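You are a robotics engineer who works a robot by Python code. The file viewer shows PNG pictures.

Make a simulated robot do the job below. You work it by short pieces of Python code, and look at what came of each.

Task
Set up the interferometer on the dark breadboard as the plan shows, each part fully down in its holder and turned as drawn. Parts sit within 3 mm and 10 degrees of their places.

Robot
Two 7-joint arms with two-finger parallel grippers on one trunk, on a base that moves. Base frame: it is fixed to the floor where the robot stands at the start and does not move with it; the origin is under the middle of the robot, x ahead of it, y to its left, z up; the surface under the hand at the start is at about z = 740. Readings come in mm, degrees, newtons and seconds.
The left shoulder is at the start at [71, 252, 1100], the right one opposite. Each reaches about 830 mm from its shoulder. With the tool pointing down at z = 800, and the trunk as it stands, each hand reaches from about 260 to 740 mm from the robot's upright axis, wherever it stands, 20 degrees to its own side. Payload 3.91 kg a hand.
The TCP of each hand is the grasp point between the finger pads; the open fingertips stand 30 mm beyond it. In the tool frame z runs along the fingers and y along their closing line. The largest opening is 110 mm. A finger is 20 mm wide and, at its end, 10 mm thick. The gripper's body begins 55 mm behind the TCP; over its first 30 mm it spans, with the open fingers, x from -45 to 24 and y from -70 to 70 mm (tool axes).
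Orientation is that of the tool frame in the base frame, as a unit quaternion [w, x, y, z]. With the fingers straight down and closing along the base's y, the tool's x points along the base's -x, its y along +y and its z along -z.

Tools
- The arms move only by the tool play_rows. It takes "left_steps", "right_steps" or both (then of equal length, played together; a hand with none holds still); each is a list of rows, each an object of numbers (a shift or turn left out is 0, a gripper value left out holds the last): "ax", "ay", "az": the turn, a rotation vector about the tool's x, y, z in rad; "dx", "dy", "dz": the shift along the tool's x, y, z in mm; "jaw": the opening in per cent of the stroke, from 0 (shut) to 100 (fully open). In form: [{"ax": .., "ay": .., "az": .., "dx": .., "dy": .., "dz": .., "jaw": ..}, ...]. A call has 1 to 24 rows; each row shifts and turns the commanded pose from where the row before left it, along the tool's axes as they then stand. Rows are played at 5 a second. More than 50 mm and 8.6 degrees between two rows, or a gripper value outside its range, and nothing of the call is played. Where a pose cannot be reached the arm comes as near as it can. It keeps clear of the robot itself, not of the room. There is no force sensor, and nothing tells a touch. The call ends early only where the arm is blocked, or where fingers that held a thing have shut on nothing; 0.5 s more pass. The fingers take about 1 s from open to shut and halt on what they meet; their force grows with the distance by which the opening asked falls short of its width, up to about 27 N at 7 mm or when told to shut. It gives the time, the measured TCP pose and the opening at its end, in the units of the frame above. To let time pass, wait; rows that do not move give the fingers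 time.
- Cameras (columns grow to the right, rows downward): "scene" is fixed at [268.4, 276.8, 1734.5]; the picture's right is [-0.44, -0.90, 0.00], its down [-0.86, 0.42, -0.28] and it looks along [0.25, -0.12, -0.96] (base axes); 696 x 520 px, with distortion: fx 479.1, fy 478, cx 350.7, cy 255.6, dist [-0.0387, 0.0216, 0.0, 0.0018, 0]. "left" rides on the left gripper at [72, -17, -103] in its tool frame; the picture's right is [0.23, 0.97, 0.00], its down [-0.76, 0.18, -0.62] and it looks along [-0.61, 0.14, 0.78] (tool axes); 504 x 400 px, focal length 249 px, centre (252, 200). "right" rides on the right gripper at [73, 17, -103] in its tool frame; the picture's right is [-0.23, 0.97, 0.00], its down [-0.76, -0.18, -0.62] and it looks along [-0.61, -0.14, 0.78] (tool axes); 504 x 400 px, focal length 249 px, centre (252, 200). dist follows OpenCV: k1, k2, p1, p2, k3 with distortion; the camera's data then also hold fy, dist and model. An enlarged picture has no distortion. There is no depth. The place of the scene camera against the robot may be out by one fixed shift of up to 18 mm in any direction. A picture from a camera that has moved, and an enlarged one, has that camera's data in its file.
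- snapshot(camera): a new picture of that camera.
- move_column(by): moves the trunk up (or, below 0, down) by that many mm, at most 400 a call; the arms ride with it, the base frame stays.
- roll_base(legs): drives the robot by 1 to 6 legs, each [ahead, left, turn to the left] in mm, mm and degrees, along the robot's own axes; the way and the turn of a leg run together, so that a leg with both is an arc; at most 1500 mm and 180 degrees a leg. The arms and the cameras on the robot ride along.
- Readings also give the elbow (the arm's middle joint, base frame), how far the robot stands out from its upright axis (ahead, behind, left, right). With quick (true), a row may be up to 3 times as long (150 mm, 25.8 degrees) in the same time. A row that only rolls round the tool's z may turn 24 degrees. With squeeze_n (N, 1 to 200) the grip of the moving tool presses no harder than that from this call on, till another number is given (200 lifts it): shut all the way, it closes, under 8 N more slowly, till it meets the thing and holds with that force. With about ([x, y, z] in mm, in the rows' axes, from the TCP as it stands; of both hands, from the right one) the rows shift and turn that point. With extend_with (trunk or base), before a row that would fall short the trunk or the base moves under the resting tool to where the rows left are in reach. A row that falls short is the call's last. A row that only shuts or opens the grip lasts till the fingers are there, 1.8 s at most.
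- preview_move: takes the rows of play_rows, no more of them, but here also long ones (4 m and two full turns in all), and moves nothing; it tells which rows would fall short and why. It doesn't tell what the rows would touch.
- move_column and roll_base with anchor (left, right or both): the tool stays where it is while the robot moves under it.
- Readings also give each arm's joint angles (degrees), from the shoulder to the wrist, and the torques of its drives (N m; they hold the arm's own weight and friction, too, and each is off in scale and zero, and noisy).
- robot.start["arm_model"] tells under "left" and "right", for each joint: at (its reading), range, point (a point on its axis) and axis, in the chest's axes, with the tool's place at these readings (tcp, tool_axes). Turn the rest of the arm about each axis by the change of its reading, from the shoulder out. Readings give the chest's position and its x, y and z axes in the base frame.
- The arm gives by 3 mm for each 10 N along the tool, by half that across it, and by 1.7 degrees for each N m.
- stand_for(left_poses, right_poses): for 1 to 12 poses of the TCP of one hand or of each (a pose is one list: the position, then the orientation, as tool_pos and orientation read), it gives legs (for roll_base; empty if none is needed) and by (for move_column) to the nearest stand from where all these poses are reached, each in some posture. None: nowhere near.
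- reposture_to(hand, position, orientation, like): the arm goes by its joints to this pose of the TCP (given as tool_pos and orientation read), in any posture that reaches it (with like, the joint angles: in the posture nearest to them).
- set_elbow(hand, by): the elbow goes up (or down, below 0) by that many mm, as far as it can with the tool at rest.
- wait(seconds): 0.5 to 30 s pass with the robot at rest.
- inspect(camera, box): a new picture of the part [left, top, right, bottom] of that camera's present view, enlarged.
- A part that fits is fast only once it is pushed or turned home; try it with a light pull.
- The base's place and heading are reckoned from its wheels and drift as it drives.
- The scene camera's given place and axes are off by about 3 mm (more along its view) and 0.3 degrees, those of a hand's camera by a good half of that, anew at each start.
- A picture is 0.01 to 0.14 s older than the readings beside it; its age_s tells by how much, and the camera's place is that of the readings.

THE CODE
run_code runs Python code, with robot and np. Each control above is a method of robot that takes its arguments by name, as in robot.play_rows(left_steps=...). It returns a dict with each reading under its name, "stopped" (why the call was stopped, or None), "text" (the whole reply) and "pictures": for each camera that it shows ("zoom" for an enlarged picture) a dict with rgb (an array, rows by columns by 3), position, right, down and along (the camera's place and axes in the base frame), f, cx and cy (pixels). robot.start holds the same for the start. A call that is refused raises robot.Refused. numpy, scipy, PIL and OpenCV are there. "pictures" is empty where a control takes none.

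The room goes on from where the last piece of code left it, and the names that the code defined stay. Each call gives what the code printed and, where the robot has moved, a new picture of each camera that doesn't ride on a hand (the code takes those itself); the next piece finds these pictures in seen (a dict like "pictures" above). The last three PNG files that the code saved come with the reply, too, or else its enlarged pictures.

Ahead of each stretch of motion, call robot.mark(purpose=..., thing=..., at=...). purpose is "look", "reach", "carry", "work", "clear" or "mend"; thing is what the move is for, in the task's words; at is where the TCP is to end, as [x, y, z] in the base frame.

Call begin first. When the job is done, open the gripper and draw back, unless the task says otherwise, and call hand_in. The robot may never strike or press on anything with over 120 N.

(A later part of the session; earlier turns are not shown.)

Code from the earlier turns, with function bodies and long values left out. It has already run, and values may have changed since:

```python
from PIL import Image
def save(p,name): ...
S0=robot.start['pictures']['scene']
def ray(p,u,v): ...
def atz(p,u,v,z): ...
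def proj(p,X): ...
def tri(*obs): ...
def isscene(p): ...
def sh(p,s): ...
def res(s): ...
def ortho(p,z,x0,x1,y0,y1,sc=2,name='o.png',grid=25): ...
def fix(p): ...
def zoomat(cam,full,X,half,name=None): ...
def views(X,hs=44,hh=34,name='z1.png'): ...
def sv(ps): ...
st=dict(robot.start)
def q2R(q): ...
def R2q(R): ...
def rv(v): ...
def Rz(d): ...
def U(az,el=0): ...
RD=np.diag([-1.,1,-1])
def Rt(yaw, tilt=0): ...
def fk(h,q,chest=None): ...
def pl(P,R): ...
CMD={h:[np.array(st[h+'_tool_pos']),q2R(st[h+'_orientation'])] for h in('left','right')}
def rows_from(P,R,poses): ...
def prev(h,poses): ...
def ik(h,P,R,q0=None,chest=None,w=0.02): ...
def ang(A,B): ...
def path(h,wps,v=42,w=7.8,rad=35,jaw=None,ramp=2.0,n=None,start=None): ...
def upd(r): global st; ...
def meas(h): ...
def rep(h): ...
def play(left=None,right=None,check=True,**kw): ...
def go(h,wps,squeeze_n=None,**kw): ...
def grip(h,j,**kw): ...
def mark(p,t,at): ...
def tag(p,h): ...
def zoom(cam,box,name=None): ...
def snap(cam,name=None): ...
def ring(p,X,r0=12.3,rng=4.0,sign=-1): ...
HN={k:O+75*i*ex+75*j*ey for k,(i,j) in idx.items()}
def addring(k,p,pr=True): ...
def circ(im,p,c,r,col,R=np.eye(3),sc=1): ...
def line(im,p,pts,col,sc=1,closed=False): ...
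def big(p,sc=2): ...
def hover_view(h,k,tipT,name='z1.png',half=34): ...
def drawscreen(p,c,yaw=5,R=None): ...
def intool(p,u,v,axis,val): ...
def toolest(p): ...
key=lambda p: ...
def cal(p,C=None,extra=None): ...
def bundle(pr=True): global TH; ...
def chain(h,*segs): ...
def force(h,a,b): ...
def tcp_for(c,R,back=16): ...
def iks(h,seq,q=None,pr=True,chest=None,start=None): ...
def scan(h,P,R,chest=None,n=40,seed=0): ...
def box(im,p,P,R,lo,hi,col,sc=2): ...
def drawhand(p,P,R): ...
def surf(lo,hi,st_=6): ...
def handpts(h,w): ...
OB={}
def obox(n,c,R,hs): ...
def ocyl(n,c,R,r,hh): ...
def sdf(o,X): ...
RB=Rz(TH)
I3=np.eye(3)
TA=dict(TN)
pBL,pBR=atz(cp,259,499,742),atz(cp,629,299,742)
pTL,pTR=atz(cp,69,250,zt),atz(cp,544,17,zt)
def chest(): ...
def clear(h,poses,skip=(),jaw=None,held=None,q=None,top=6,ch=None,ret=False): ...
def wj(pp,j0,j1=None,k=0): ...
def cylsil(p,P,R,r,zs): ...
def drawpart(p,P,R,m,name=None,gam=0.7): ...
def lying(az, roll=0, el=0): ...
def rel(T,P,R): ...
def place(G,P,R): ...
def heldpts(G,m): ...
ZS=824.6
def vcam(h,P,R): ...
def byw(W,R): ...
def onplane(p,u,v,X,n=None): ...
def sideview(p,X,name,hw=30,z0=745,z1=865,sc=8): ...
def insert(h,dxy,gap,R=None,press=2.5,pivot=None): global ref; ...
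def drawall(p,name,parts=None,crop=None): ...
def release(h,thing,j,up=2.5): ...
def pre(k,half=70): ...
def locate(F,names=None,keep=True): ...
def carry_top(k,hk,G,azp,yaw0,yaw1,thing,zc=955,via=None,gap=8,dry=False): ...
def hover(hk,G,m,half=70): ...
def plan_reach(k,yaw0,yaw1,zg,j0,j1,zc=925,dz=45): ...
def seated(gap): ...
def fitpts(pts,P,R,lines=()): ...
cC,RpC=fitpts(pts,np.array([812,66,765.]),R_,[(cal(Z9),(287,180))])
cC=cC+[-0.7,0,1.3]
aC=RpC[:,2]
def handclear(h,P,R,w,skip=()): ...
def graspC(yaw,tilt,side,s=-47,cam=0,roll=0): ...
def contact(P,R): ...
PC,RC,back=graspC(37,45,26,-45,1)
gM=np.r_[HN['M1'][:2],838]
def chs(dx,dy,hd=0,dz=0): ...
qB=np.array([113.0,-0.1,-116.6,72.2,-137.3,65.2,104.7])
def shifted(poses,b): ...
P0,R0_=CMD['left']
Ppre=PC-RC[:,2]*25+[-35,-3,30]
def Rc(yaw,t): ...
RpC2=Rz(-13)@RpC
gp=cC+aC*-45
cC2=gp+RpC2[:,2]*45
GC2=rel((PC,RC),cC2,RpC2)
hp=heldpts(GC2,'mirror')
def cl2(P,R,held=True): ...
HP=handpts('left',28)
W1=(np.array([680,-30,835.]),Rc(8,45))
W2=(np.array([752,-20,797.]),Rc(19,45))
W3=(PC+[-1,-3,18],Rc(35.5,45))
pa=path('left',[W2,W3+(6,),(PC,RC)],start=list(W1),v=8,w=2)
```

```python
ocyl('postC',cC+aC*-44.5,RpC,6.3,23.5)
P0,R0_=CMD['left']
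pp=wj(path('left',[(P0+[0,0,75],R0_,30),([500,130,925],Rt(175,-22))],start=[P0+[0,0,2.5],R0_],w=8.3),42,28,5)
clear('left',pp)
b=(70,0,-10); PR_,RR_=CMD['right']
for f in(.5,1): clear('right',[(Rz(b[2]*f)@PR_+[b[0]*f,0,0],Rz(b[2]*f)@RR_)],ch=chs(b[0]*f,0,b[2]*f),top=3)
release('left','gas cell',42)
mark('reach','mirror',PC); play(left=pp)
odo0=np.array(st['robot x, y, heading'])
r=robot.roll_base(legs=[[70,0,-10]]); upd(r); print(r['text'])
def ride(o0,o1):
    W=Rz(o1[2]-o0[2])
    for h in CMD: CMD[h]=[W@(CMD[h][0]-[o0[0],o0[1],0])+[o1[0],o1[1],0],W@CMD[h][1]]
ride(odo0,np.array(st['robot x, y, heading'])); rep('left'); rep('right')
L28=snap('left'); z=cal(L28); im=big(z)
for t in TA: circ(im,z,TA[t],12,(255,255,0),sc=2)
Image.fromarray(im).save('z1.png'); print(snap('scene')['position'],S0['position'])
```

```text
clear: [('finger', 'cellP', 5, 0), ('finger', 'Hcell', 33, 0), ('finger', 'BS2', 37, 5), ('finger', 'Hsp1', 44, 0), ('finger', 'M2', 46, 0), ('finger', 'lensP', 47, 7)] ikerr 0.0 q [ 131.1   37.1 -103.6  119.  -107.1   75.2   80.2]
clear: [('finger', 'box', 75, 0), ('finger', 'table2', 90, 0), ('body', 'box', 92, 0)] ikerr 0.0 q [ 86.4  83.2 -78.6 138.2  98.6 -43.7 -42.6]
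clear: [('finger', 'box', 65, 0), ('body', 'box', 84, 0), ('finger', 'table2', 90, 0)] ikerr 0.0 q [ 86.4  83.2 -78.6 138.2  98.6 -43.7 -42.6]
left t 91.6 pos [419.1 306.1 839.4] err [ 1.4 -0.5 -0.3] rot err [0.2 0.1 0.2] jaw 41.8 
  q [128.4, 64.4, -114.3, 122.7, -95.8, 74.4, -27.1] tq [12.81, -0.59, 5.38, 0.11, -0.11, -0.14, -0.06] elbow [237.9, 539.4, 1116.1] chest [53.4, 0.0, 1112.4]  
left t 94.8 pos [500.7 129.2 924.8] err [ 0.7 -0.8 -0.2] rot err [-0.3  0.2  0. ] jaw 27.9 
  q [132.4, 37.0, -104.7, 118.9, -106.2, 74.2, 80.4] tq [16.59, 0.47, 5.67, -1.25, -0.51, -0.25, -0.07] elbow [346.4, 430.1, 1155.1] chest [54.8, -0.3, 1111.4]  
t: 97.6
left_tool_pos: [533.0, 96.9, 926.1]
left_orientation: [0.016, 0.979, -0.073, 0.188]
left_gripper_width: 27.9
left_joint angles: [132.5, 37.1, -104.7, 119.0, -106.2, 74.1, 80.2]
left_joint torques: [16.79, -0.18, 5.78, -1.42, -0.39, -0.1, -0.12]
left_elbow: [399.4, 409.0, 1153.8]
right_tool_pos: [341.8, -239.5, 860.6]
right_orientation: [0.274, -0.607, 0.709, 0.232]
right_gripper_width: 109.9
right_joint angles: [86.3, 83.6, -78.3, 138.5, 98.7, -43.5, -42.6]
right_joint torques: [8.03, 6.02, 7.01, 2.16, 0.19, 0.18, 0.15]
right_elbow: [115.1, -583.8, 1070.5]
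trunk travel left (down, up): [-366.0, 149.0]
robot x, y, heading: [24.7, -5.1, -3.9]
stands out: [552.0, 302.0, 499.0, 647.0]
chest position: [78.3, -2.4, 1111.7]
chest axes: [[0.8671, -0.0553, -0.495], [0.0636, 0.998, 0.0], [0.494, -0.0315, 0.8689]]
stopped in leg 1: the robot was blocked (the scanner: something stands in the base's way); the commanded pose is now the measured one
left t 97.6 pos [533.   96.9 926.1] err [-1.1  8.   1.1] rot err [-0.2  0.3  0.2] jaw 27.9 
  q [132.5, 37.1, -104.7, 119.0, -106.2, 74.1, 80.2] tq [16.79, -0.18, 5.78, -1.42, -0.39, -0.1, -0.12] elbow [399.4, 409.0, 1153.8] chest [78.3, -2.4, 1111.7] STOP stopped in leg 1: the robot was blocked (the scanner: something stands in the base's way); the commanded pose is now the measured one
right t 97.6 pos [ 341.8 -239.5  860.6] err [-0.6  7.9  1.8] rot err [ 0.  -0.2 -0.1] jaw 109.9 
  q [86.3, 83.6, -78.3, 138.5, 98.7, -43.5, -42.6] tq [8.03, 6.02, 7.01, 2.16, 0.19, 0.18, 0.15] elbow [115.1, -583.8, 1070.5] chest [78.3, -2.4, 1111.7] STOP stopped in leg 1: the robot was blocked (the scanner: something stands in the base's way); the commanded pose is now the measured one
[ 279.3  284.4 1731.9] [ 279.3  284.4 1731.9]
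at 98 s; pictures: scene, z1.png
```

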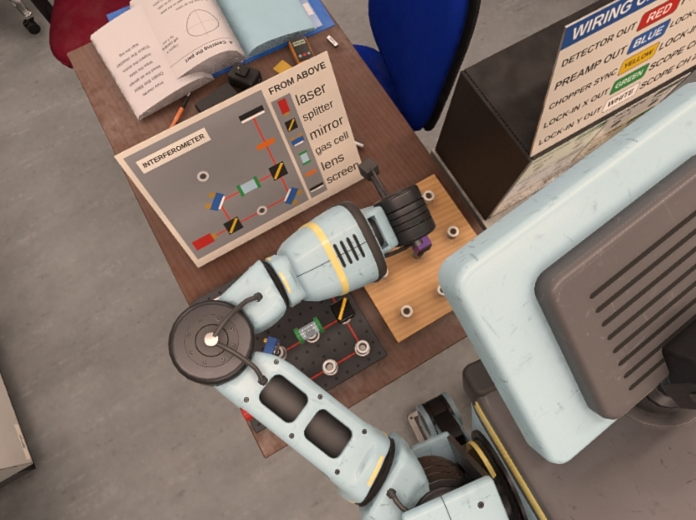

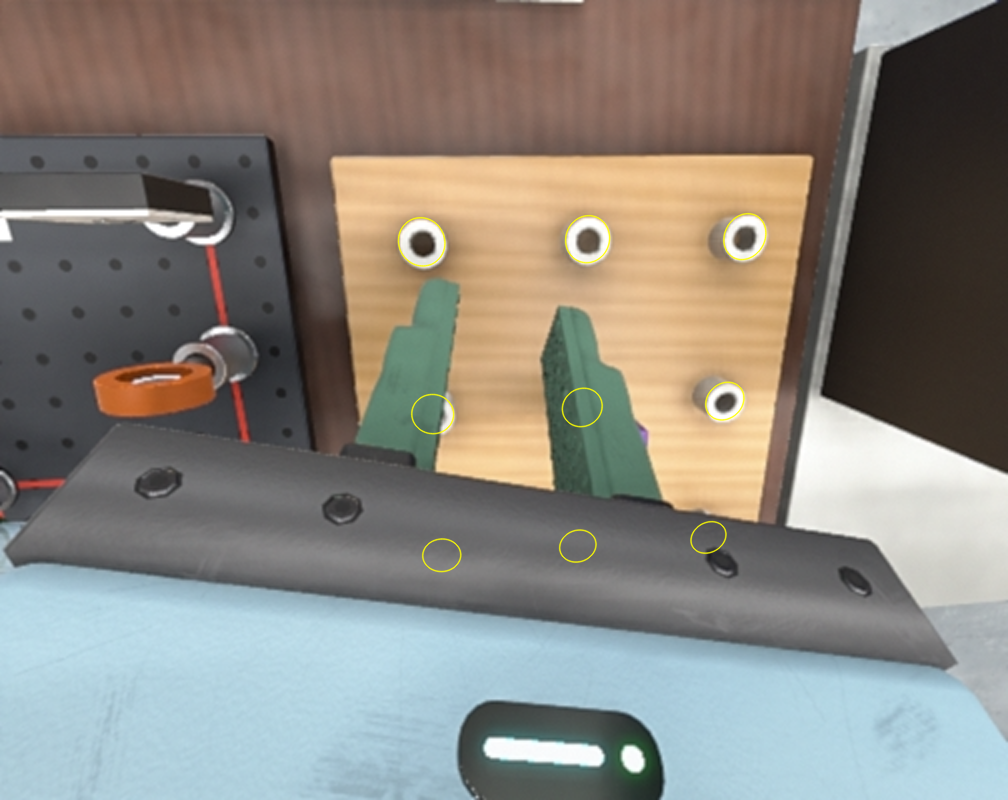

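```python
T=locate(L28,keep=False); CMD['left']=list(T); CMD['right']=list(meas('right'))
W1=(np.array([690,-18,830.]),Rc(6,45)); W2=(np.array([752,-4,797.]),Rc(17,45)); W3=(np.array([763,19,791.]),Rc(32,45))
print(robot.stand_for(left_poses=[pl(PC,RC),pl(*W2),pl(*W1)])['text'])
def chs(dx,dy,hd=0):
    c,C=chest(); x,y,h0=st['robot x, y, heading']; o=np.array([x,y,0]); return (Rz(hd)@(c-o)+o+Rz(h0)@[dx,dy,0],Rz(hd)@C)
for b in[(0,0,0),(0,0,-6),(0,0,-10),(0,0,-14),(-15,0,-14),(-25,0,-18),(-10,-60,-6),(0,-100,0),(-20,-150,0)]:
    seq=shifted([W1,W2,W3,(PC,RC)],b)
    print(b,prev('left',seq)['text']); clear('left',[W1,W2,W3,(PC,RC)],jaw=26,q=qB,ch=chs(*b),top=7,skip=('table','foot','headC'))
```

```text
located by ['MR', 'FR', 'FM', 'FL'] [ 1.05  0.77 -0.01  0.05 -0.06 -0.04] rms 0.63 true-cmd [-0.9  8.7  0.6]
legs: [[0.0, 75.0, 0.0], [0.0, 0.0, -30.0]]
by: -100.0
(0, 0, 0) left hand would fall short: row 4 (row 4: the arm would meet the robot's body; short by 16.0 mm and 4.0 degrees; the last pose is in reach with the trunk moved by -50.0 mm; with extend_with the robot looks for a place from which the rows are in reach)
clear: [('finger', 'postC', 4, 3), ('finger', 'plan', 14, 3), ('wrist', 'box', 16, 3), ('body', 'plan', 19, 3), ('cam', 'plan', 27, 3), ('body', 'box', 38, 1), ('wrist', 'chair', 39, 3)] ikerr 6.9 q [ 102.4  -19.4 -112.1   10.8 -125.6   62.7   91.4]
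(0, 0, -6) every row is in reach
clear: [('finger', 'postC', 4, 3), ('finger', 'plan', 14, 3), ('wrist', 'box', 16, 3), ('body', 'plan', 19, 3), ('cam', 'plan', 27, 3), ('body', 'box', 38, 1), ('wrist', 'chair', 39, 3)] ikerr 0.0 q [ 107.7   -2.3 -113.3   37.6 -127.2   71.6  104.8]
(0, 0, -10) every row is in reach
clear: [('finger', 'postC', 4, 3), ('finger', 'plan', 14, 3), ('wrist', 'box', 16, 3), ('body', 'plan', 19, 3), ('cam', 'plan', 27, 3), ('body', 'box', 38, 1), ('wrist', 'chair', 39, 3)] ikerr 0.0 q [ 109.9    6.3 -114.3   48.9 -127.5   74.5  110.6]
(0, 0, -14) every row is in reach
clear: [('finger', 'postC', 4, 3), ('finger', 'plan', 14, 3), ('wrist', 'box', 16, 3), ('body', 'plan', 19, 3), ('cam', 'plan', 27, 3), ('body', 'box', 38, 1), ('wrist', 'chair', 39, 3)] ikerr 0.0 q [ 111.5   13.8 -115.3   57.6 -127.9   76.5  115.1]
(-15, 0, -14) every row is in reach
clear: [('finger', 'postC', 4, 3), ('finger', 'plan', 14, 3), ('wrist', 'box', 16, 3), ('body', 'plan', 19, 3), ('cam', 'plan', 27, 3), ('body', 'box', 38, 1), ('wrist', 'chair', 39, 3)] ikerr 0.0 q [ 110.6   11.8 -114.9   51.5 -127.    74.3  111.8]
(-25, 0, -18) every row is in reach
clear: [('finger', 'postC', 4, 3), ('finger', 'plan', 14, 3), ('wrist', 'box', 16, 3), ('body', 'plan', 19, 3), ('cam', 'plan', 27, 3), ('body', 'box', 38, 1), ('wrist', 'chair', 39, 3)] ikerr 0.0 q [ 111.6   18.  -115.7   55.8 -126.9   74.7  113.9]
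(-10, -60, -6) every row is in reach
clear: [('finger', 'postC', 4, 3), ('finger', 'plan', 14, 3), ('wrist', 'box', 16, 3), ('body', 'plan', 19, 3), ('cam', 'plan', 27, 3), ('body', 'box', 38, 1), ('wrist', 'chair', 39, 3)] ikerr 0.0 q [ 109.8    6.9 -114.8   46.4 -127.7   69.5  105.9]
(0, -100, 0) every row is in reach
clear: [('finger', 'postC', 4, 3), ('finger', 'plan', 14, 3), ('wrist', 'box', 16, 3), ('body', 'plan', 19, 3), ('cam', 'plan', 27, 3), ('body', 'box', 38, 1), ('wrist', 'chair', 39, 3)] ikerr 0.0 q [ 109.2    2.9 -114.7   42.9 -128.    66.2  101.9]
(-20, -150, 0) every row is in reach
clear: [('finger', 'postC', 4, 3), ('finger', 'plan', 14, 3), ('wrist', 'box', 16, 3), ('body', 'plan', 19, 3), ('cam', 'plan', 27, 3), ('body', 'box', 38, 1), ('wrist', 'chair', 39, 3)] ikerr 0.0 q [ 108.8    5.6 -115.2   37.9 -126.1   60.7   96.4]
at 98 s; pictures: scene, 411_zoom.png, 412_zoom.png, 413_zoom.png
```

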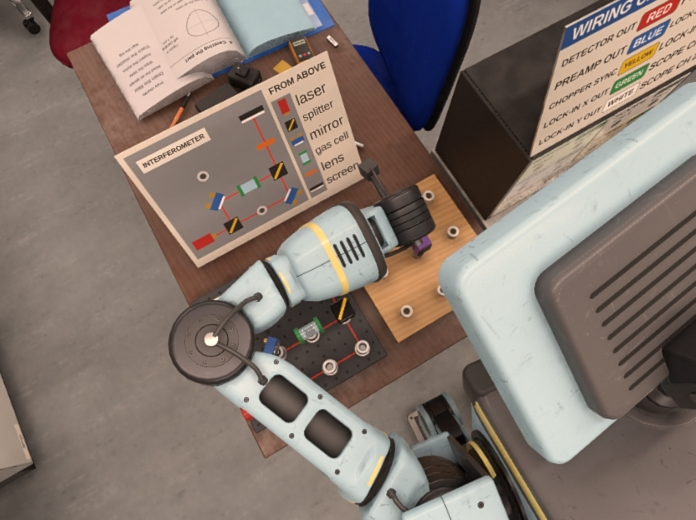

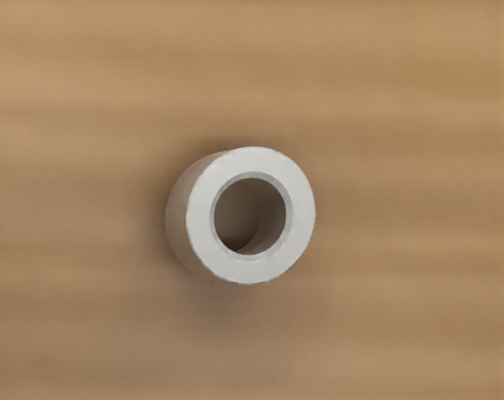

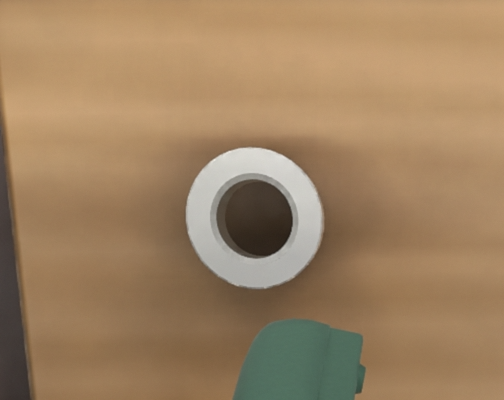

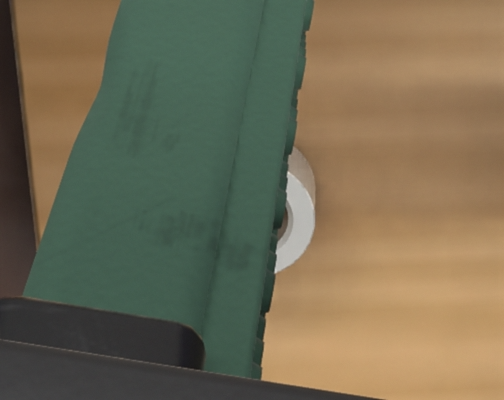

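```python
mark('reach','mirror',PC)
r=robot.roll_base(legs=[[-5,0,-11]]); upd(r); print(r['stopped'],st['robot x, y, heading'])
for h in CMD: CMD[h]=list(meas(h))
rep('left'); rep('right')
L29=snap('left'); z=cal(L29); im=big(z)
for t in TA: circ(im,z,TA[t],12,(255,255,0),sc=2)
T=locate(L29,keep=False); Image.fromarray(im).save('z1.png'); print(prev('left',[W1,W2,W3,(PC,RC)])['text'])
```

```text
None [21.6, 1.2, -14.4]
left t 98.9 pos [537.4   1.5 924.1] err [0. 0. 0.] rot err [0. 0. 0.] jaw 27.9 
  q [132.5, 37.1, -104.7, 119.0, -106.2, 74.1, 80.2] tq [16.74, 0.23, 5.78, -1.01, -0.41, -0.23, -0.09] elbow [467.3, 328.6, 1156.8] chest [72.1, -13.8, 1112.0]  
right t 98.9 pos [ 285.  -293.8  859.6] err [0. 0. 0.] rot err [0. 0. 0.] jaw 109.9 
  q [86.3, 83.6, -78.3, 138.6, 98.7, -43.5, -42.6] tq [8.49, 5.57, 7.0, 2.28, 0.2, 0.06, 0.13] elbow [1.5, -595.0, 1068.3] chest [72.1, -13.8, 1112.0]  
located by ['FR', 'FM', 'FL'] [ 0.5   0.57  0.05  0.04 -0.03 -0.06] rms 0.4 true-cmd [0.   0.13 1.14]
every row is in reach
at 99 s; pictures: scene, z1.png
```

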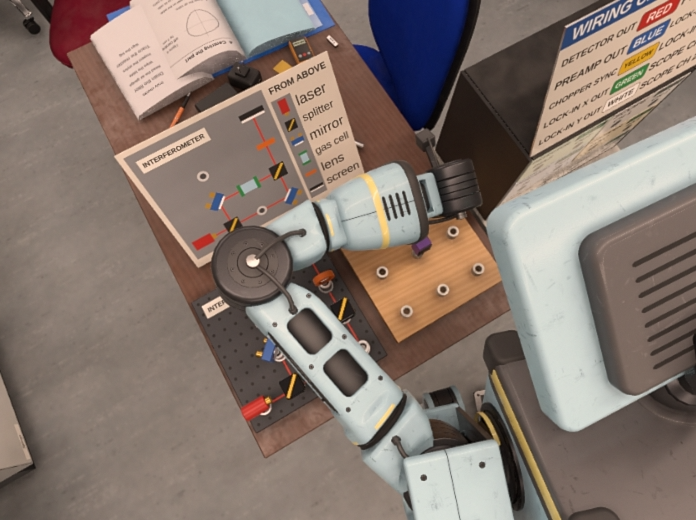

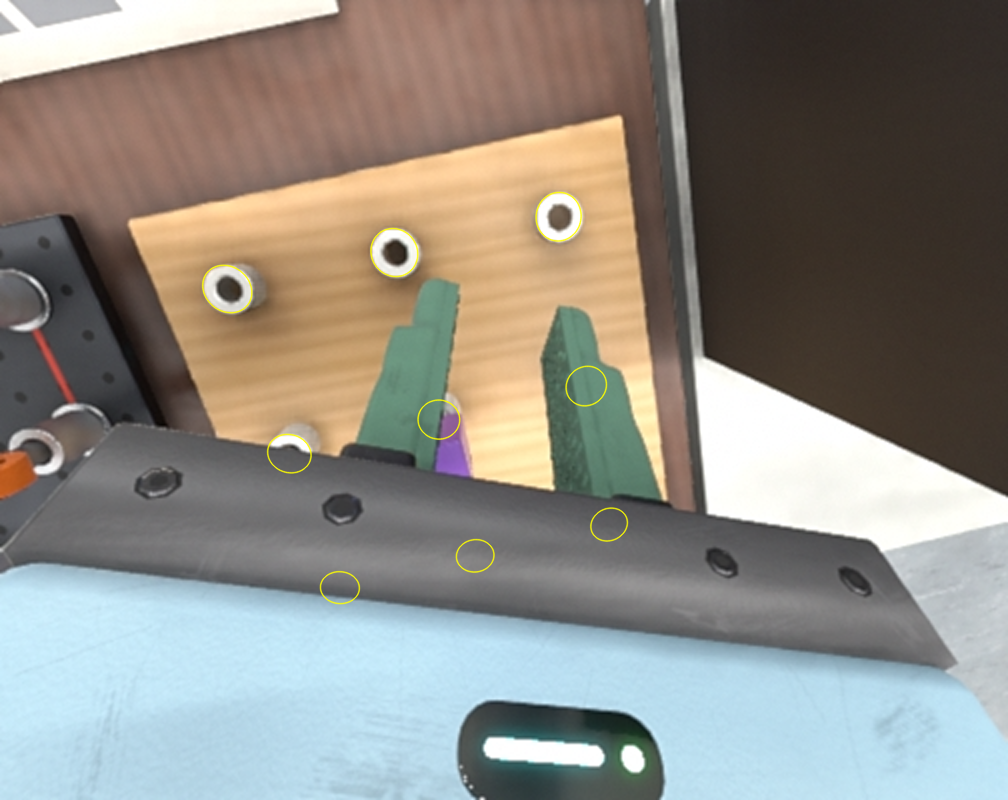

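```python
CMD['left']=list(T); z=cal(L29); E=np.array([atz(z,352.5,177.5,741),atz(z,338,0,741)]); print(E,sdf(OB['box'],E+[0,0,50]))
assert sdf(OB['box'],E+[0,0,50]).max()<4
pp=wj(path('left',[W1+(60,),W2],v=32,w=6),28); clear('left',pp,top=8)
play(left=pp)
L30=snap('left','z3.png'); C4=cal(zoomat('left',L30,cC+aC*-22,85)); im=drawpart(C4,cC,RpC,'mirror'); line(im,C4,[pBR,pBR+(pTR-pBR)*.4],(255,255,0),2); line(im,C4,[pBR,pBR+RB[:,0]*150],(255,255,0),2); Image.fromarray(im).save('z1.png')
zoomat('scene',S0,[680,-30,900],60,'z2.png');
```

```text
[[ 483.4 -141.3  741. ]
 [ 679.4 -126.2  741. ]] [ 1.2 -1.9]
clear: [('finger', 'postC', 17, 10), ('finger', 'table', 29, 10), ('wrist', 'box', 30, 10), ('finger', 'plan', 31, 9), ('body', 'plan', 35, 10), ('finger', 'headC', 35, 10), ('body', 'box', 38, 10), ('finger', 'foot', 42, 10)] ikerr 0.0 q [ 113.    15.  -111.4   66.1 -135.4   68.7  102.7]
left t 101.5 pos [750.8  -1.1 796.3] err [-1.2  2.9 -0.7] rot err [ 0.  -0.1  0.1] jaw 27.9 
  q [113.1, 15.3, -111.0, 66.5, -135.5, 69.1, 102.7] tq [21.72, -0.28, 4.61, -1.45, -0.62, 0.04, -0.03] elbow [480.8, 203.9, 1051.5] chest [71.1, -13.6, 1110.1]
at 101 s; pictures: scene, z3.png, z1.png, z2.png
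```

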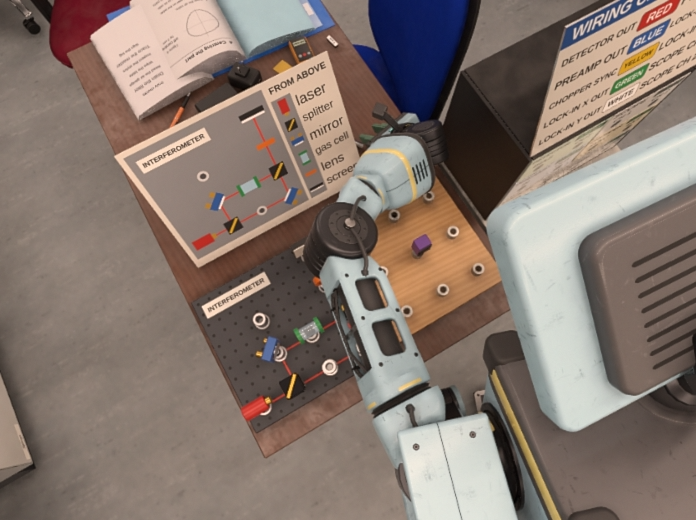

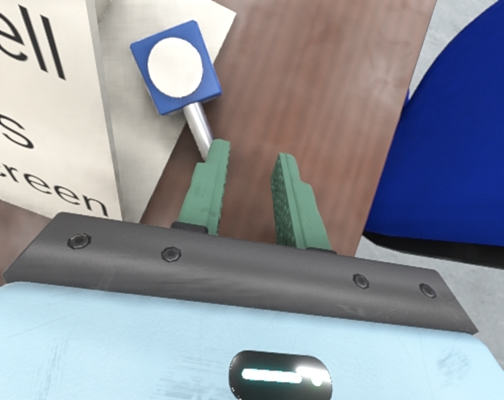

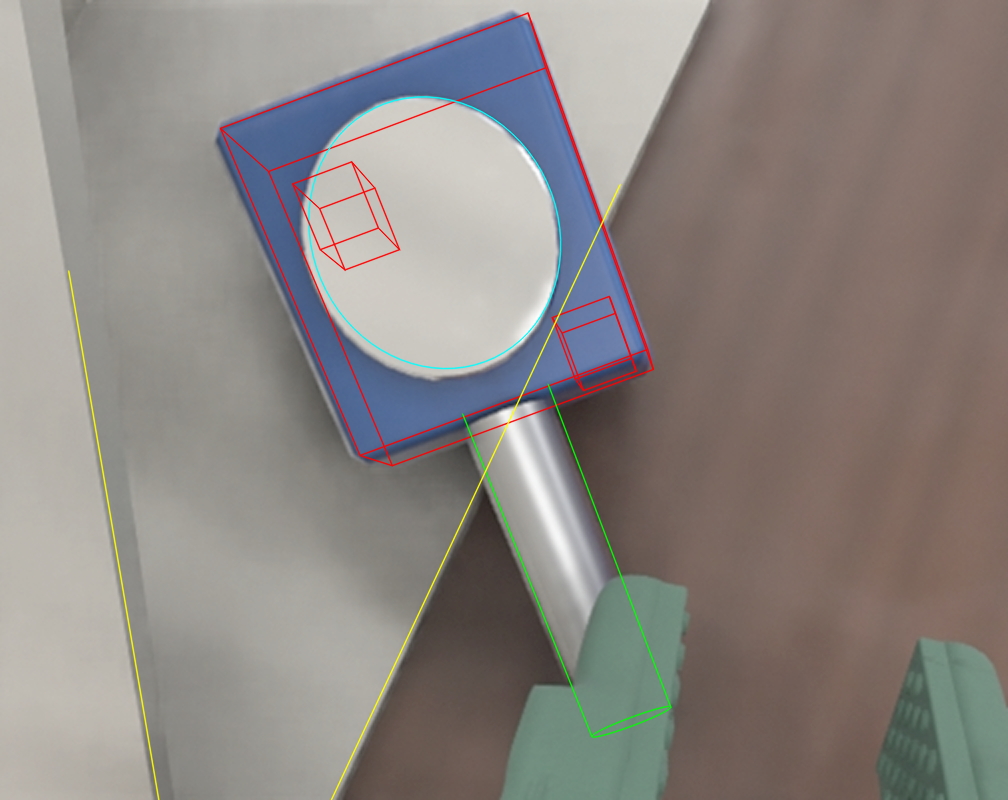

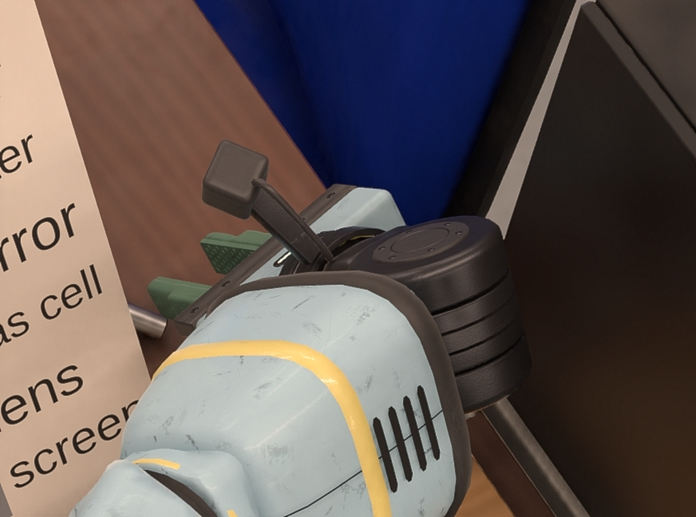

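```python
T=C4['tool']; print(T[0]-CMD['left'][0]); CMD['left'][0]=0.8*T[0]+0.2*CMD['left'][0]
PCg=PC+[-0.4,0.5,0.3]
pp=wj(path('left',[W3+(10,),(PCg+[0.5,-1,10],Rc(36.5,45),5),(PCg,RC)],v=9,w=4),28); clear('left',pp,top=9)
mark('reach','mirror',PCg); ref=dict(st); play(left=pp); print(force('left',ref,st))
L31=snap('left','z3.png'); C5=cal(zoomat('left',L31,cC+aC*-28,95)); drawpart(C5,cC,RpC,'mirror','z1.png'); print(C5['tool'][0]-PCg)
```

```text
[-1.7  0.8 -0.6]
clear: [('finger', 'foot', 2, 8), ('finger', 'table', 3, 8), ('finger', 'postC', 4, 8), ('finger', 'headC', 8, 7), ('finger', 'plan', 12, 6), ('wrist', 'box', 16, 6), ('body', 'plan', 19, 8), ('cam', 'plan', 27, 8), ('body', 'box', 38, 0)] ikerr 0.0 q [ 108.3    8.1 -109.3   48.7 -131.6   75.8  108.7]
left t 103.8 pos [761.9  26.  772.3] err [ 0.9 -0.2  0.7] rot err [ 0.1 -0.2  0. ] jaw 27.9 
  q [108.1, 7.9, -108.9, 48.4, -132.1, 76.2, 108.6] tq [21.79, -0.93, 3.08, -1.82, -0.68, 0.08, -0.1] elbow [470.8, 164.0, 1024.3] chest [71.1, -13.7, 1110.1]  
[-0.5 -0.4  0.4]
[-0.  -1.7  0.5]
at 104 s; pictures: scene, z3.png, z1.png
```

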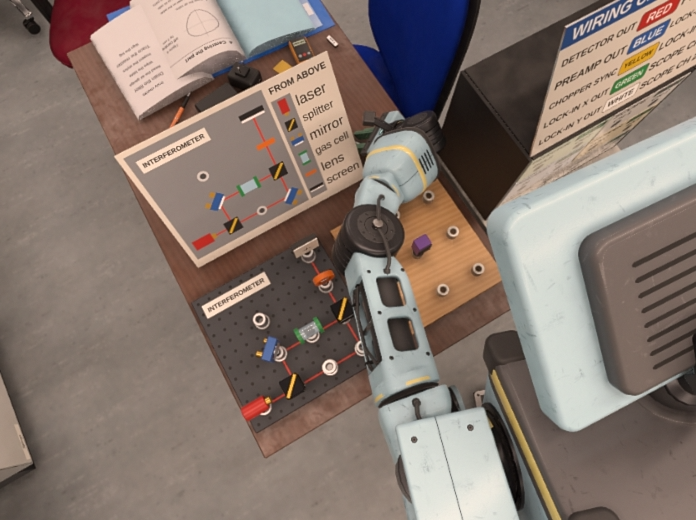

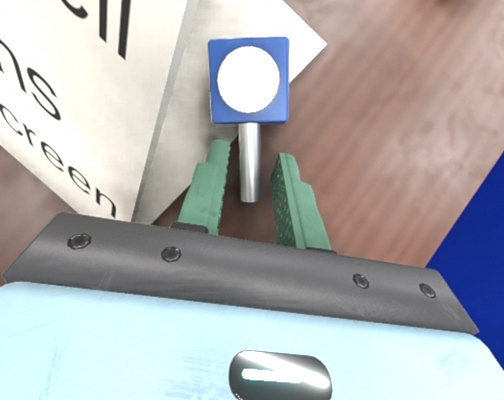

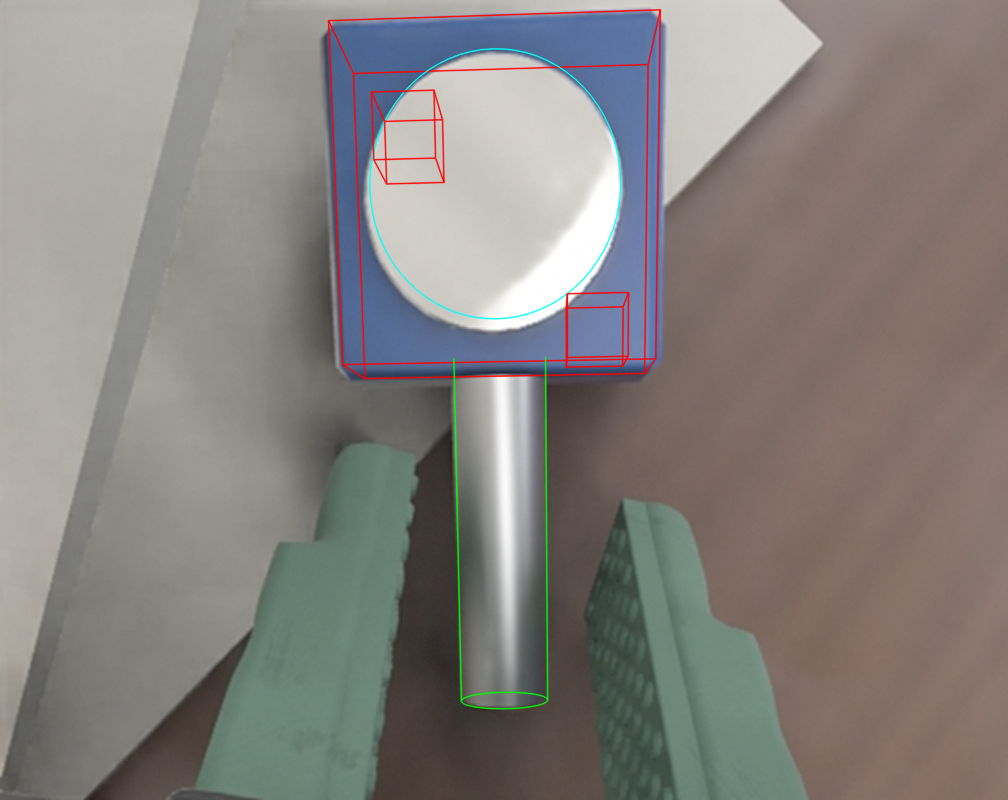

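```python
grip('left',0)
L32=snap('left'); C6=cal(zoomat('left',L32,cC+aC*-28,95)); T=C6['tool']; drawpart(C6,T[0]+T[1]@GC2[0],T[1]@GC2[1],'mirror','z1.png')
assert 10<st['left_gripper_width']<15
OB.pop('headC');OB.pop('postC')
pp=wj(path('left',[(PCg+[0.5,-2,9],Rc(36,45),6),(np.array([762,16,789.]),Rc(30,45),10),W2],v=10,w=4),0); clear('left',pp,top=9,jaw=13,held=hp)
mark('carry','mirror',W2[0]); play(left=pp)
L33=snap('left'); T=cal(L33)['tool']; C7=cal(zoomat('left',L33,T[0]+T[1]@(GC2[0]-GC2[1][:,2]*25),90)); drawpart(C7,T[0]+T[1]@GC2[0],T[1]@GC2[1],'mirror','z2.png');
```

```text
left t 104.3 pos [761.9  25.9 772.3] err [ 0.9 -0.3  0.7] rot err [ 0.1 -0.2  0. ] jaw 11.7 
  q [108.1, 7.9, -108.9, 48.4, -132.1, 76.2, 108.6] tq [22.08, -0.59, 2.66, -1.7, -0.72, 0.17, -0.07] elbow [470.9, 162.8, 1024.1] chest [71.1, -13.7, 1110.1]  
clear: [('held', 'table', 1, 0), ('held', 'foot', 1, 0), ('finger', 'table', 6, 0), ('finger', 'foot', 9, 0), ('wrist', 'box', 16, 1), ('finger', 'plan', 19, 0), ('body', 'plan', 20, 0), ('cam', 'plan', 28, 0), ('body', 'box', 38, 7)] ikerr 0.0 q [ 112.8   15.2 -110.4   66.  -135.8   69.1  102.1]
left t 106.2 pos [753.4  -4.  797.4] err [1.4 0.  0.4] rot err [-0.1  0.   0.4] jaw 11.7 
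  q [113.1, 14.6, -111.4, 65.4, -134.9, 68.8, 102.7] tq [22.28, -0.11, 4.69, -1.74, -0.87, 0.23, -0.07] elbow [479.2, 199.1, 1055.8] chest [71.4, -13.5, 1111.4]
at 106 s; pictures: scene, z1.png, z2.png
```

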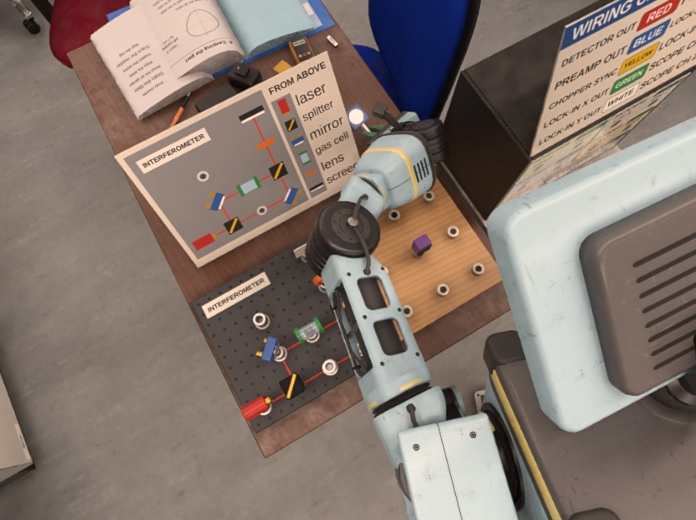

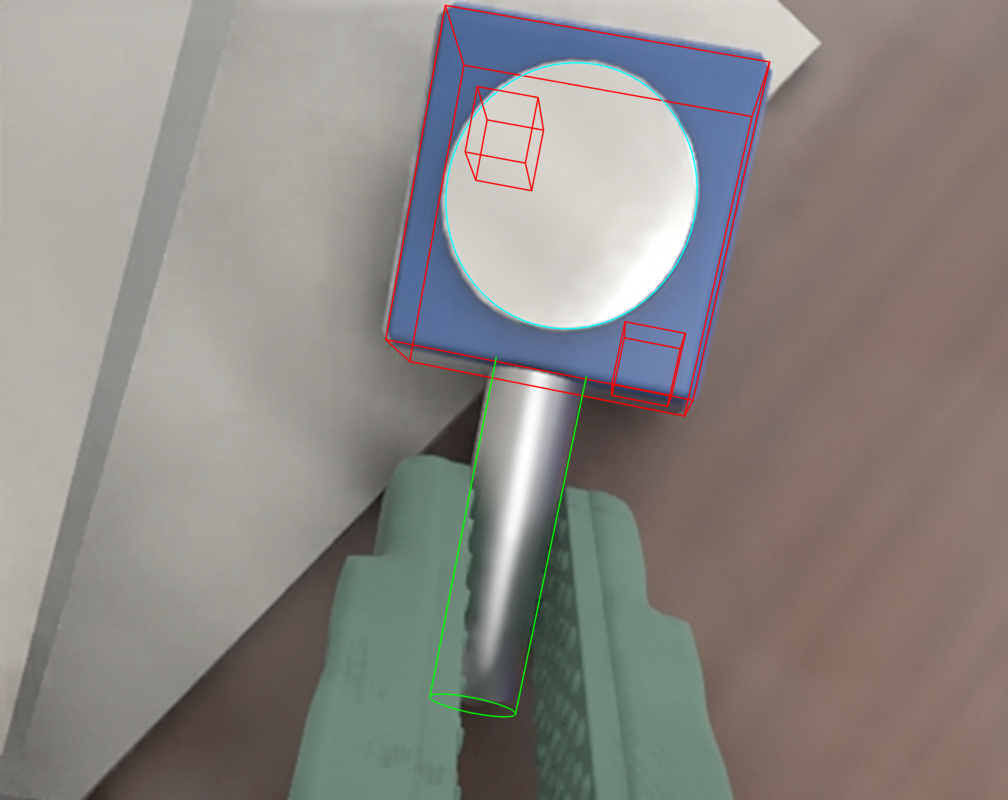

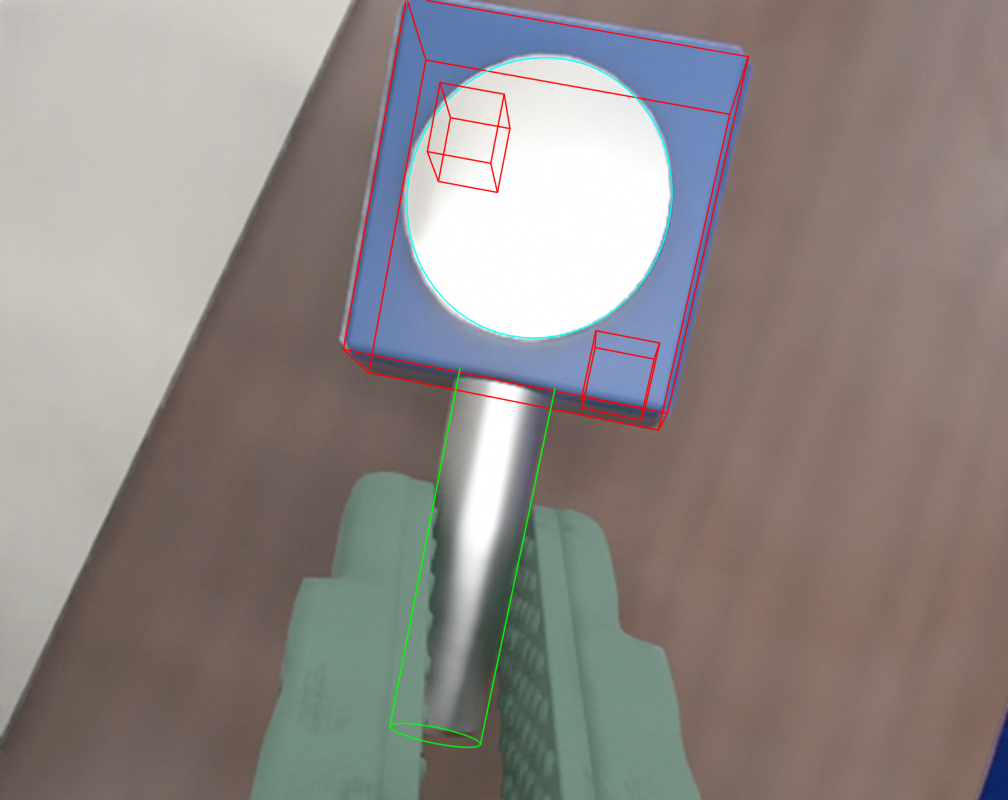

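```python
x,y,hd=st['robot x, y, heading']; B1_=np.array([-10,130,0.]); bb=tuple((Rz(-hd)@[B1_[0]-x,B1_[1]-y,0])[:2])+(B1_[2]-hd,)
HL=(np.array([395,150,945.]),Rt(90,-70)); Pm,Rm=HL[0]+HL[1]@GC2[0],HL[1]@GC2[1]
GR=(np.array([-4.5,0,12.]),RD.copy()); HR=place(GR,Pm,Rm); HRpre=(HR[0]-HR[1][:,2]*50,HR[1]); print(Pm,HR,ang(HR[1],Rt(90,49)))
TM=place(GR,np.r_[HN['M1'][:2],ZS],Rz(TH+45))
HLn=shifted([HL],bb)[0]; print(HLn[0])
pp=wj(path('left',[W1+(50,),([570,5,895],Rt(165,-50),70),([465,-25,935],Rt(112,-62),60),HLn],v=36,w=7.5),0)
clear('left',pp,jaw=13,held=hp,top=8); print(len(pp),prev('left',pp[::2]+[HLn]+shifted([([395,200,965],Rt(90,-70)),([400,410,955],Rt(90,-55))],bb))['text'])
seq=[HRpre,HR,(TM[0]+[0,-20,100],TM[1]),(TM[0]+[0,0,40],TM[1]),TM]
print(robot.stand_for(right_poses=[pl(*p) for p in shifted(seq,bb)])['text'])
t=robot.preview_move(left_steps=rows_from(*CMD['left'],[W1,([570,5,895],Rt(165,-50)),HLn,HLn,HLn]+shifted([([400,410,955],Rt(90,-55))]*4,bb)),right_steps=rows_from(*CMD['right'],[CMD['right']]*3+shifted(seq[:2]+seq[1:],bb)))['text']; print(t)
ch=chs(*bb); q=clear('right',seq,jaw=58,ch=ch,top=8); print(fk('right',q,ch)[2][3])
```

```text
[394.9  90.5 965.4] (array([393.9,  78.6, 970.1]), array([[-0.2, -1. ,  0. ],
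       [-0.6,  0.1,  0.7],
       [-0.7,  0.2, -0.7]])) 12.293123874719457
[418.6 -80.8 945. ]
clear: [('held', 'box', 11, 15), ('held', 'table', 28, 0), ('wrist', 'box', 32, 0), ('finger', 'table', 33, 0), ('body', 'box', 39, 0), ('finger', 'plan', 39, 0), ('held', 'plan', 41, 2), ('body', 'plan', 43, 0)] ikerr 0.0 q [ 132.2   44.4 -122.8  124.5 -164.   -11.4   63.5]
20 left hand would fall short: row 13 (row 13: joint 3, 5 at its end (1 is at the shoulder); short by 159.0 mm and 11.0 degrees; another posture of the arm reaches the last pose; with extend_with the robot looks for a place from which the rows are in reach)
legs: []
by: 0.0
left hand would fall short: row 6, 7, 8, 9 (row 6: joint 3, 5 at its end (1 is at the shoulder); short by 162.0 mm and 10.0 degrees; another posture of the arm reaches the last pose; with extend_with the robot looks for a place from which the rows are in reach)
clear: [('finger', 'BS2', 23, 4), ('finger', 'HM1', 25, 4), ('fore', 'sign', 36, 2), ('wrist', 'sign', 39, 0), ('finger', 'Hsp1', 42, 4), ('finger', 'HBS2', 42, 4), ('body', 'BS2', 45, 4), ('fore', 'box', 54, 1)] ikerr 0.0 q [ 121.4   -3.7 -104.4  100.5   89.1  -75.4   54.7]
[ 389.8  -72.8 1104.3]
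at 106 s; pictures: scene
```

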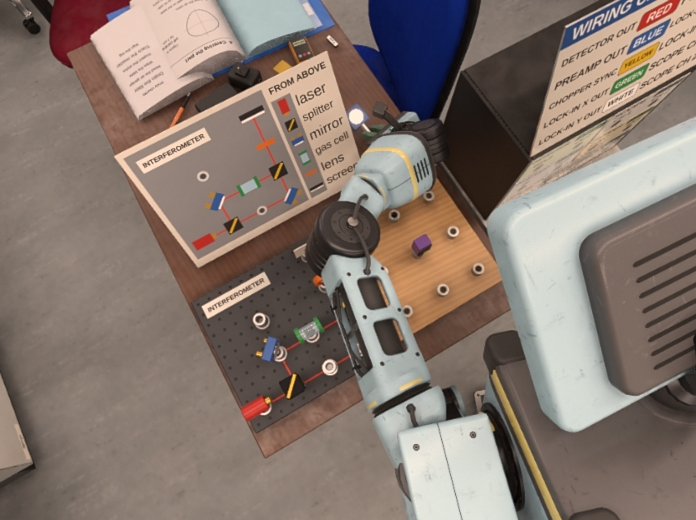

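```python
for yl,tl,lean,Ph in[(90,52,8,[395,190,935]),(85,55,0,[395,190,935]),(85,50,0,[390,190,930]),(80,55,5,[390,190,940])]:
    HL=(np.array(Ph,float),Rt(yl,-tl)); Pm,Rm=HL[0]+HL[1]@GC2[0],HL[1]@GC2[1]
    Rl=Rt(0,-lean); GR=rel((np.array([-4.5,0,0])-12*Rl[:,2],Rl),np.zeros(3),I3); HR=place(GR,Pm,Rm); HRpre=(HR[0]-HR[1][:,2]*50,HR[1]); TM=place(GR,np.r_[HN['M1'][:2],ZS],Rz(TH+45))
    HLn=shifted([HL],bb)[0]; LV=(np.array([400,430,950.]),Rt(80,-50))
    pp=wj(path('left',[W1+(50,),([570,5,895],Rt(165,-46),70),([465,-5,930],Rt(112,-48),60),HLn],v=36,w=7.5),0)
    print(yl,tl,lean); q=clear('left',pp,jaw=13,held=hp,top=4); print(ik('left',*LV,q,ch))
    seq=[HRpre,HR,HR,(TM[0]+[0,-20,100],TM[1]),(TM[0]+[0,0,40],TM[1]),TM]
    ls=[p[:2] for p in pp[3::4]]+[HLn]
    t=robot.preview_move(left_steps=rows_from(*CMD['left'],ls+[HLn,HLn]+shifted([LV]*4,bb)),right_steps=rows_from(*CMD['right'],[CMD['right']]*len(ls)+shifted(seq,bb)))['text']; print(t)
    q=clear('right',seq[:2],jaw=58,ch=ch,top=3); q=clear('right',path('right',seq[3:],start=list(HR)),q=q,jaw=58,ch=ch,top=7)
```

```text
90 52 8
clear: [('held', 'table', 28, 0), ('wrist', 'box', 32, 0), ('finger', 'table', 33, 0), ('held', 'box', 33, 15)] ikerr 0.0 q [ 158.    32.8 -147.   126.6 -150.5  -14.    60.1]
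(array([ 141. ,   59.8, -147. ,   93.6, -164. ,  -68.7,   49.9]), np.float64(129.38298964583214))
every row is in reach
clear: [('fore', 'sign', 35, 1), ('wrist', 'sign', 38, 0), ('fore', 'box', 42, 1)] ikerr 0.0 q [ 98.7  45.1 -78.2 124.   96.4 -39.5 -11. ]
clear: [('finger', 'BS2', 20, 13), ('fore', 'sign', 23, 8), ('finger', 'HM1', 24, 13), ('body', 'BS2', 38, 13), ('finger', 'Hsp1', 43, 13), ('finger', 'HBS2', 43, 13), ('fore', 'box', 44, 0)] ikerr 0.0 q [ 117.5   -6.2 -101.1   93.1   93.4  -84.4   49.6]
85 55 0
clear: [('held', 'table', 28, 0), ('wrist', 'box', 32, 0), ('finger', 'table', 33, 0), ('held', 'box', 33, 16)] ikerr 0.0 q [ 156.1   33.1 -147.   123.6 -152.6  -20.7   57.9]
(array([ 141. ,   59.8, -147. ,   93.6, -164. ,  -68.7,   49.9]), np.float64(129.3829894100173))
every row is in reach
clear: [('fore', 'sign', 58, 1), ('wrist', 'sign', 62, 0), ('fore', 'box', 65, 1)] ikerr 0.0 q [ 93.7  47.5 -76.1 129.3  82.8 -33.5   1.3]
clear: [('fore', 'sign', 23, 8), ('finger', 'BS2', 23, 11), ('finger', 'HM1', 25, 12), ('finger', 'Hsp1', 42, 12), ('finger', 'HBS2', 42, 12), ('fore', 'box', 44, 7), ('body', 'BS2', 45, 12)] ikerr 0.0 q [112.   -2.  -96.1 100.5  81.4 -85.7  53.8]
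85 50 0
clear: [('held', 'table', 28, 0), ('wrist', 'box', 32, 0), ('finger', 'table', 33, 0), ('held', 'box', 35, 16)] ikerr 0.1 q [ 157.6   31.3 -146.8  124.9 -161.6  -17.5   68.4]
(array([ 141. ,   59.8, -147. ,   93.6, -164. ,  -68.7,   49.9]), np.float64(129.38298966277424))
every row is in reach
clear: [('wrist', 'sign', 65, 0), ('fore', 'sign', 68, 1), ('wrist', 'box', 71, 0)] ikerr 0.0 q [ 89.3  48.8 -76.5 129.2  84.1 -27.2  -4.5]
clear: [('finger', 'BS2', 23, 12), ('fore', 'sign', 23, 8), ('finger', 'HM1', 25, 13), ('fore', 'box', 39, 8), ('finger', 'Hsp1', 42, 13), ('finger', 'HBS2', 42, 13), ('body', 'BS2', 45, 13)] ikerr 0.0 q [110.3  -1.9 -94.6 100.5  80.  -87.5  53.5]
80 55 5
clear: [('held', 'table', 28, 0), ('wrist', 'box', 32, 0), ('finger', 'table', 33, 0), ('held', 'box', 35, 16)] ikerr 0.0 q [ 156.3   32.5 -146.5  122.  -158.9  -25.5   61.9]
(array([ 141. ,   59.8, -147. ,   93.6, -164. ,  -68.7,   49.9]), np.float64(129.38298930178698))
every row is in reach
clear: [('fore', 'sign', 74, 1), ('fore', 'box', 81, 1), ('wrist', 'sign', 89, 0)] ikerr 0.0 q [ 92.8  45.8 -72.5 133.8  71.5 -42.4  16.7]
clear: [('finger', 'BS2', 21, 12), ('fore', 'sign', 22, 7), ('finger', 'HM1', 24, 12), ('fore', 'box', 39, 7), ('body', 'BS2', 41, 12), ('finger', 'Hsp1', 43, 12), ('finger', 'HBS2', 43, 12)] ikerr 0.0 q [110.1  -3.9 -94.3  96.   84.  -90.6  51. ]
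at 106 s; pictures: scene
```

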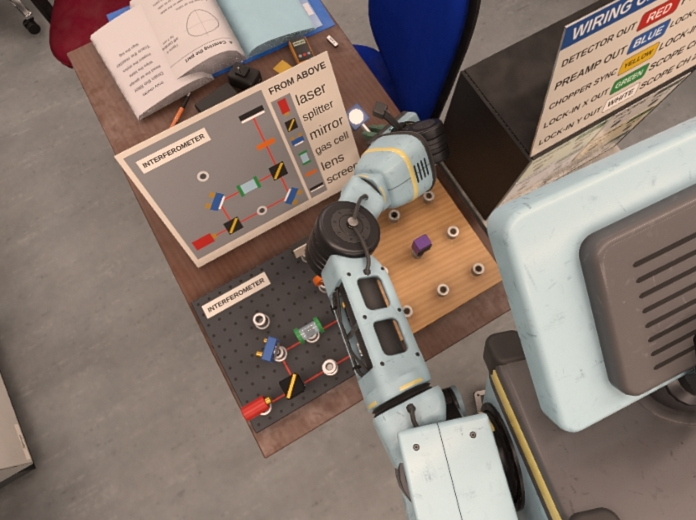

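```python
B1_=np.array([-45,150,0.]); bb=tuple((Rz(-hd)@[B1_[0]-x,B1_[1]-y,0])[:2])+(B1_[2]-hd,); ch=chs(*bb)
for yl,tl,lean,Ph in[(75,48,8,[390,205,945]),(70,52,5,[395,205,945])]:
    HL=(np.array(Ph,float),Rt(yl,-tl)); Pm,Rm=HL[0]+HL[1]@GC2[0],HL[1]@GC2[1]
    Rl=Rt(0,-lean); GR=rel((np.array([-4.5,0,0])-12*Rl[:,2],Rl),np.zeros(3),I3); HR=place(GR,Pm,Rm); HRpre=(HR[0]-HR[1][:,2]*55,HR[1]); TM=place(GR,np.r_[HN['M1'][:2],ZS],Rz(TH+45))
    HLn=shifted([HL],bb)[0]; LV=(np.array([400,420,950.]),Rt(75,-50))
    pp=wj(path('left',[W1+(50,),([575,0,895],Rt(168,-38),70),([490,-10,930],Rt(112,-30),60),HLn],v=36,w=7.5),0)
    print(yl,tl,lean,len(pp)); q=clear('left',pp,jaw=13,held=hp,top=7); print(ik('left',*LV,q,ch))
    seq=[HRpre,HR,HR,(TM[0]+[0,-20,100],TM[1]),(TM[0]+[0,0,40],TM[1]),TM]
    ls=[p[:2] for p in pp[2::3]]+[HLn]
    t=robot.preview_move(left_steps=rows_from(*CMD['left'],ls+[HLn,HLn]+shifted([LV]*4,bb)),right_steps=rows_from(*CMD['right'],[CMD['right']]*len(ls)+shifted(seq,bb)))['text']; print(t)
    q=clear('right',seq[:2],jaw=58,ch=ch,top=3); q=clear('right',path('right',seq[3:],start=list(HR)),q=q,jaw=58,ch=ch,top=7)
dlt=B1_[2]-hd; leg=(Rz(-hd-dlt/2)@[B1_[0]-x,B1_[1]-y,0]); print('leg',leg,dlt)
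o=np.array([x,y,0])
for f in(.25,.5,.75,1):
    o2=o+Rz(hd+dlt*f/2)@leg*f; W=Rz(dlt*f); c,C=chest(); cf=(W@(c-o)+o2,W@C)
    clear('right',[(W@(CMD['right'][0]-o)+o2,W@CMD['right'][1])],ch=cf,top=2); clear('left',[(W@(HLn[0]-o)+o2,W@HLn[1])],ch=cf,top=2,held=hp,jaw=13,q=np.array([135,40,-115,115,-50,45,-50.]))
```

```text
75 48 8 23
clear: [('held', 'box', 19, 18), ('held', 'table', 28, 0), ('wrist', 'box', 32, 0), ('finger', 'table', 33, 0), ('body', 'box', 38, 0), ('finger', 'plan', 39, 0), ('held', 'plan', 42, 2)] ikerr 0.0 q [117.9  44.7 -93.  112.1 -57.2  51.1 -51.4]
(array([115.1,  70.2, -89.4, 103.3, -43.2,  74.1, -80.6]), np.float64(0.007377705968683891))
every row is in reach
clear: [('finger', 'BS2', 96, 1), ('fore', 'sign', 102, 1), ('fore', 'box', 109, 1)] ikerr 0.0 q [ 88.9  46.1 -70.2 130.6  68.6 -38.3  16.6]
clear: [('finger', 'BS2', 20, 13), ('finger', 'HM1', 24, 13), ('body', 'BS2', 38, 13), ('finger', 'Hsp1', 43, 13), ('finger', 'HBS2', 43, 13), ('body', 'cellP', 52, 13), ('finger', 'board', 53, 13)] ikerr 0.0 q [109.4  -1.7 -92.6  90.8  85.2 -93.7  43.6]
70 52 5 24
clear: [('held', 'box', 18, 18), ('held', 'table', 28, 0), ('wrist', 'box', 32, 0), ('finger', 'table', 33, 0), ('body', 'box', 38, 0), ('finger', 'plan', 39, 0), ('held', 'plan', 42, 2)] ikerr 0.0 q [113.9  43.6 -89.5 107.5 -51.4  55.4 -61. ]
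(array([113.3,  70.1, -87.2, 103.3, -43.8,  74.5, -80.1]), np.float64(0.004809269578166967))
every row is in reach
clear: [('finger', 'BS2', 100, 1), ('fore', 'sign', 117, 1), ('body', 'purple', 122, 1)] ikerr 0.0 q [ 84.1  43.6 -64.5 133.8  57.9 -46.   27.1]
clear: [('finger', 'BS2', 21, 12), ('finger', 'HM1', 24, 12), ('body', 'BS2', 41, 12), ('finger', 'Hsp1', 43, 12), ('finger', 'HBS2', 43, 12), ('finger', 'board', 54, 12), ('body', 'cellP', 56, 12)] ikerr 0.0 q [104.8  -0.2 -87.9  93.7  78.7 -96.7  44.1]
leg [-84.7 139.2   0. ] 14.5
clear: [('finger', 'table2', 90, 0), ('finger', 'table', 115, 0)] ikerr 0.0 q [ 86.3  83.6 -78.4 138.8  98.2 -43.4 -42.1]
clear: [('held', 'purple', 75, 0), ('finger', 'purple', 84, 0)] ikerr 0.0 q [ 125.4   42.6 -104.2  107.5  -40.5   48.8  -69. ]
clear: [('finger', 'table2', 90, 0), ('finger', 'table', 96, 0)] ikerr 0.0 q [ 86.3  83.6 -78.4 138.8  98.2 -43.4 -42.1]
clear: [('held', 'purple', 79, 0), ('finger', 'purple', 82, 0)] ikerr 0.0 q [ 125.4   42.6 -104.2  107.5  -40.5   48.8  -69. ]
clear: [('finger', 'tray', 80, 0), ('finger', 'TNR', 83, 0)] ikerr 0.0 q [ 86.3  83.6 -78.4 138.8  98.2 -43.4 -42.1]
clear: [('body', 'BS2', 97, 0), ('held', 'BS2', 98, 0)] ikerr 0.0 q [ 125.4   42.6 -104.2  107.5  -40.5   48.8  -69. ]
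clear: [('finger', 'TNR', 66, 0), ('finger', 'tray', 79, 0)] ikerr 0.0 q [ 86.3  83.6 -78.4 138.8  98.2 -43.4 -42.1]
clear: [('held', 'BS2', 68, 0), ('finger', 'BS2', 78, 0)] ikerr 0.0 q [ 125.4   42.6 -104.2  107.5  -40.5   48.8  -69. ]
at 106 s; pictures: scene
```

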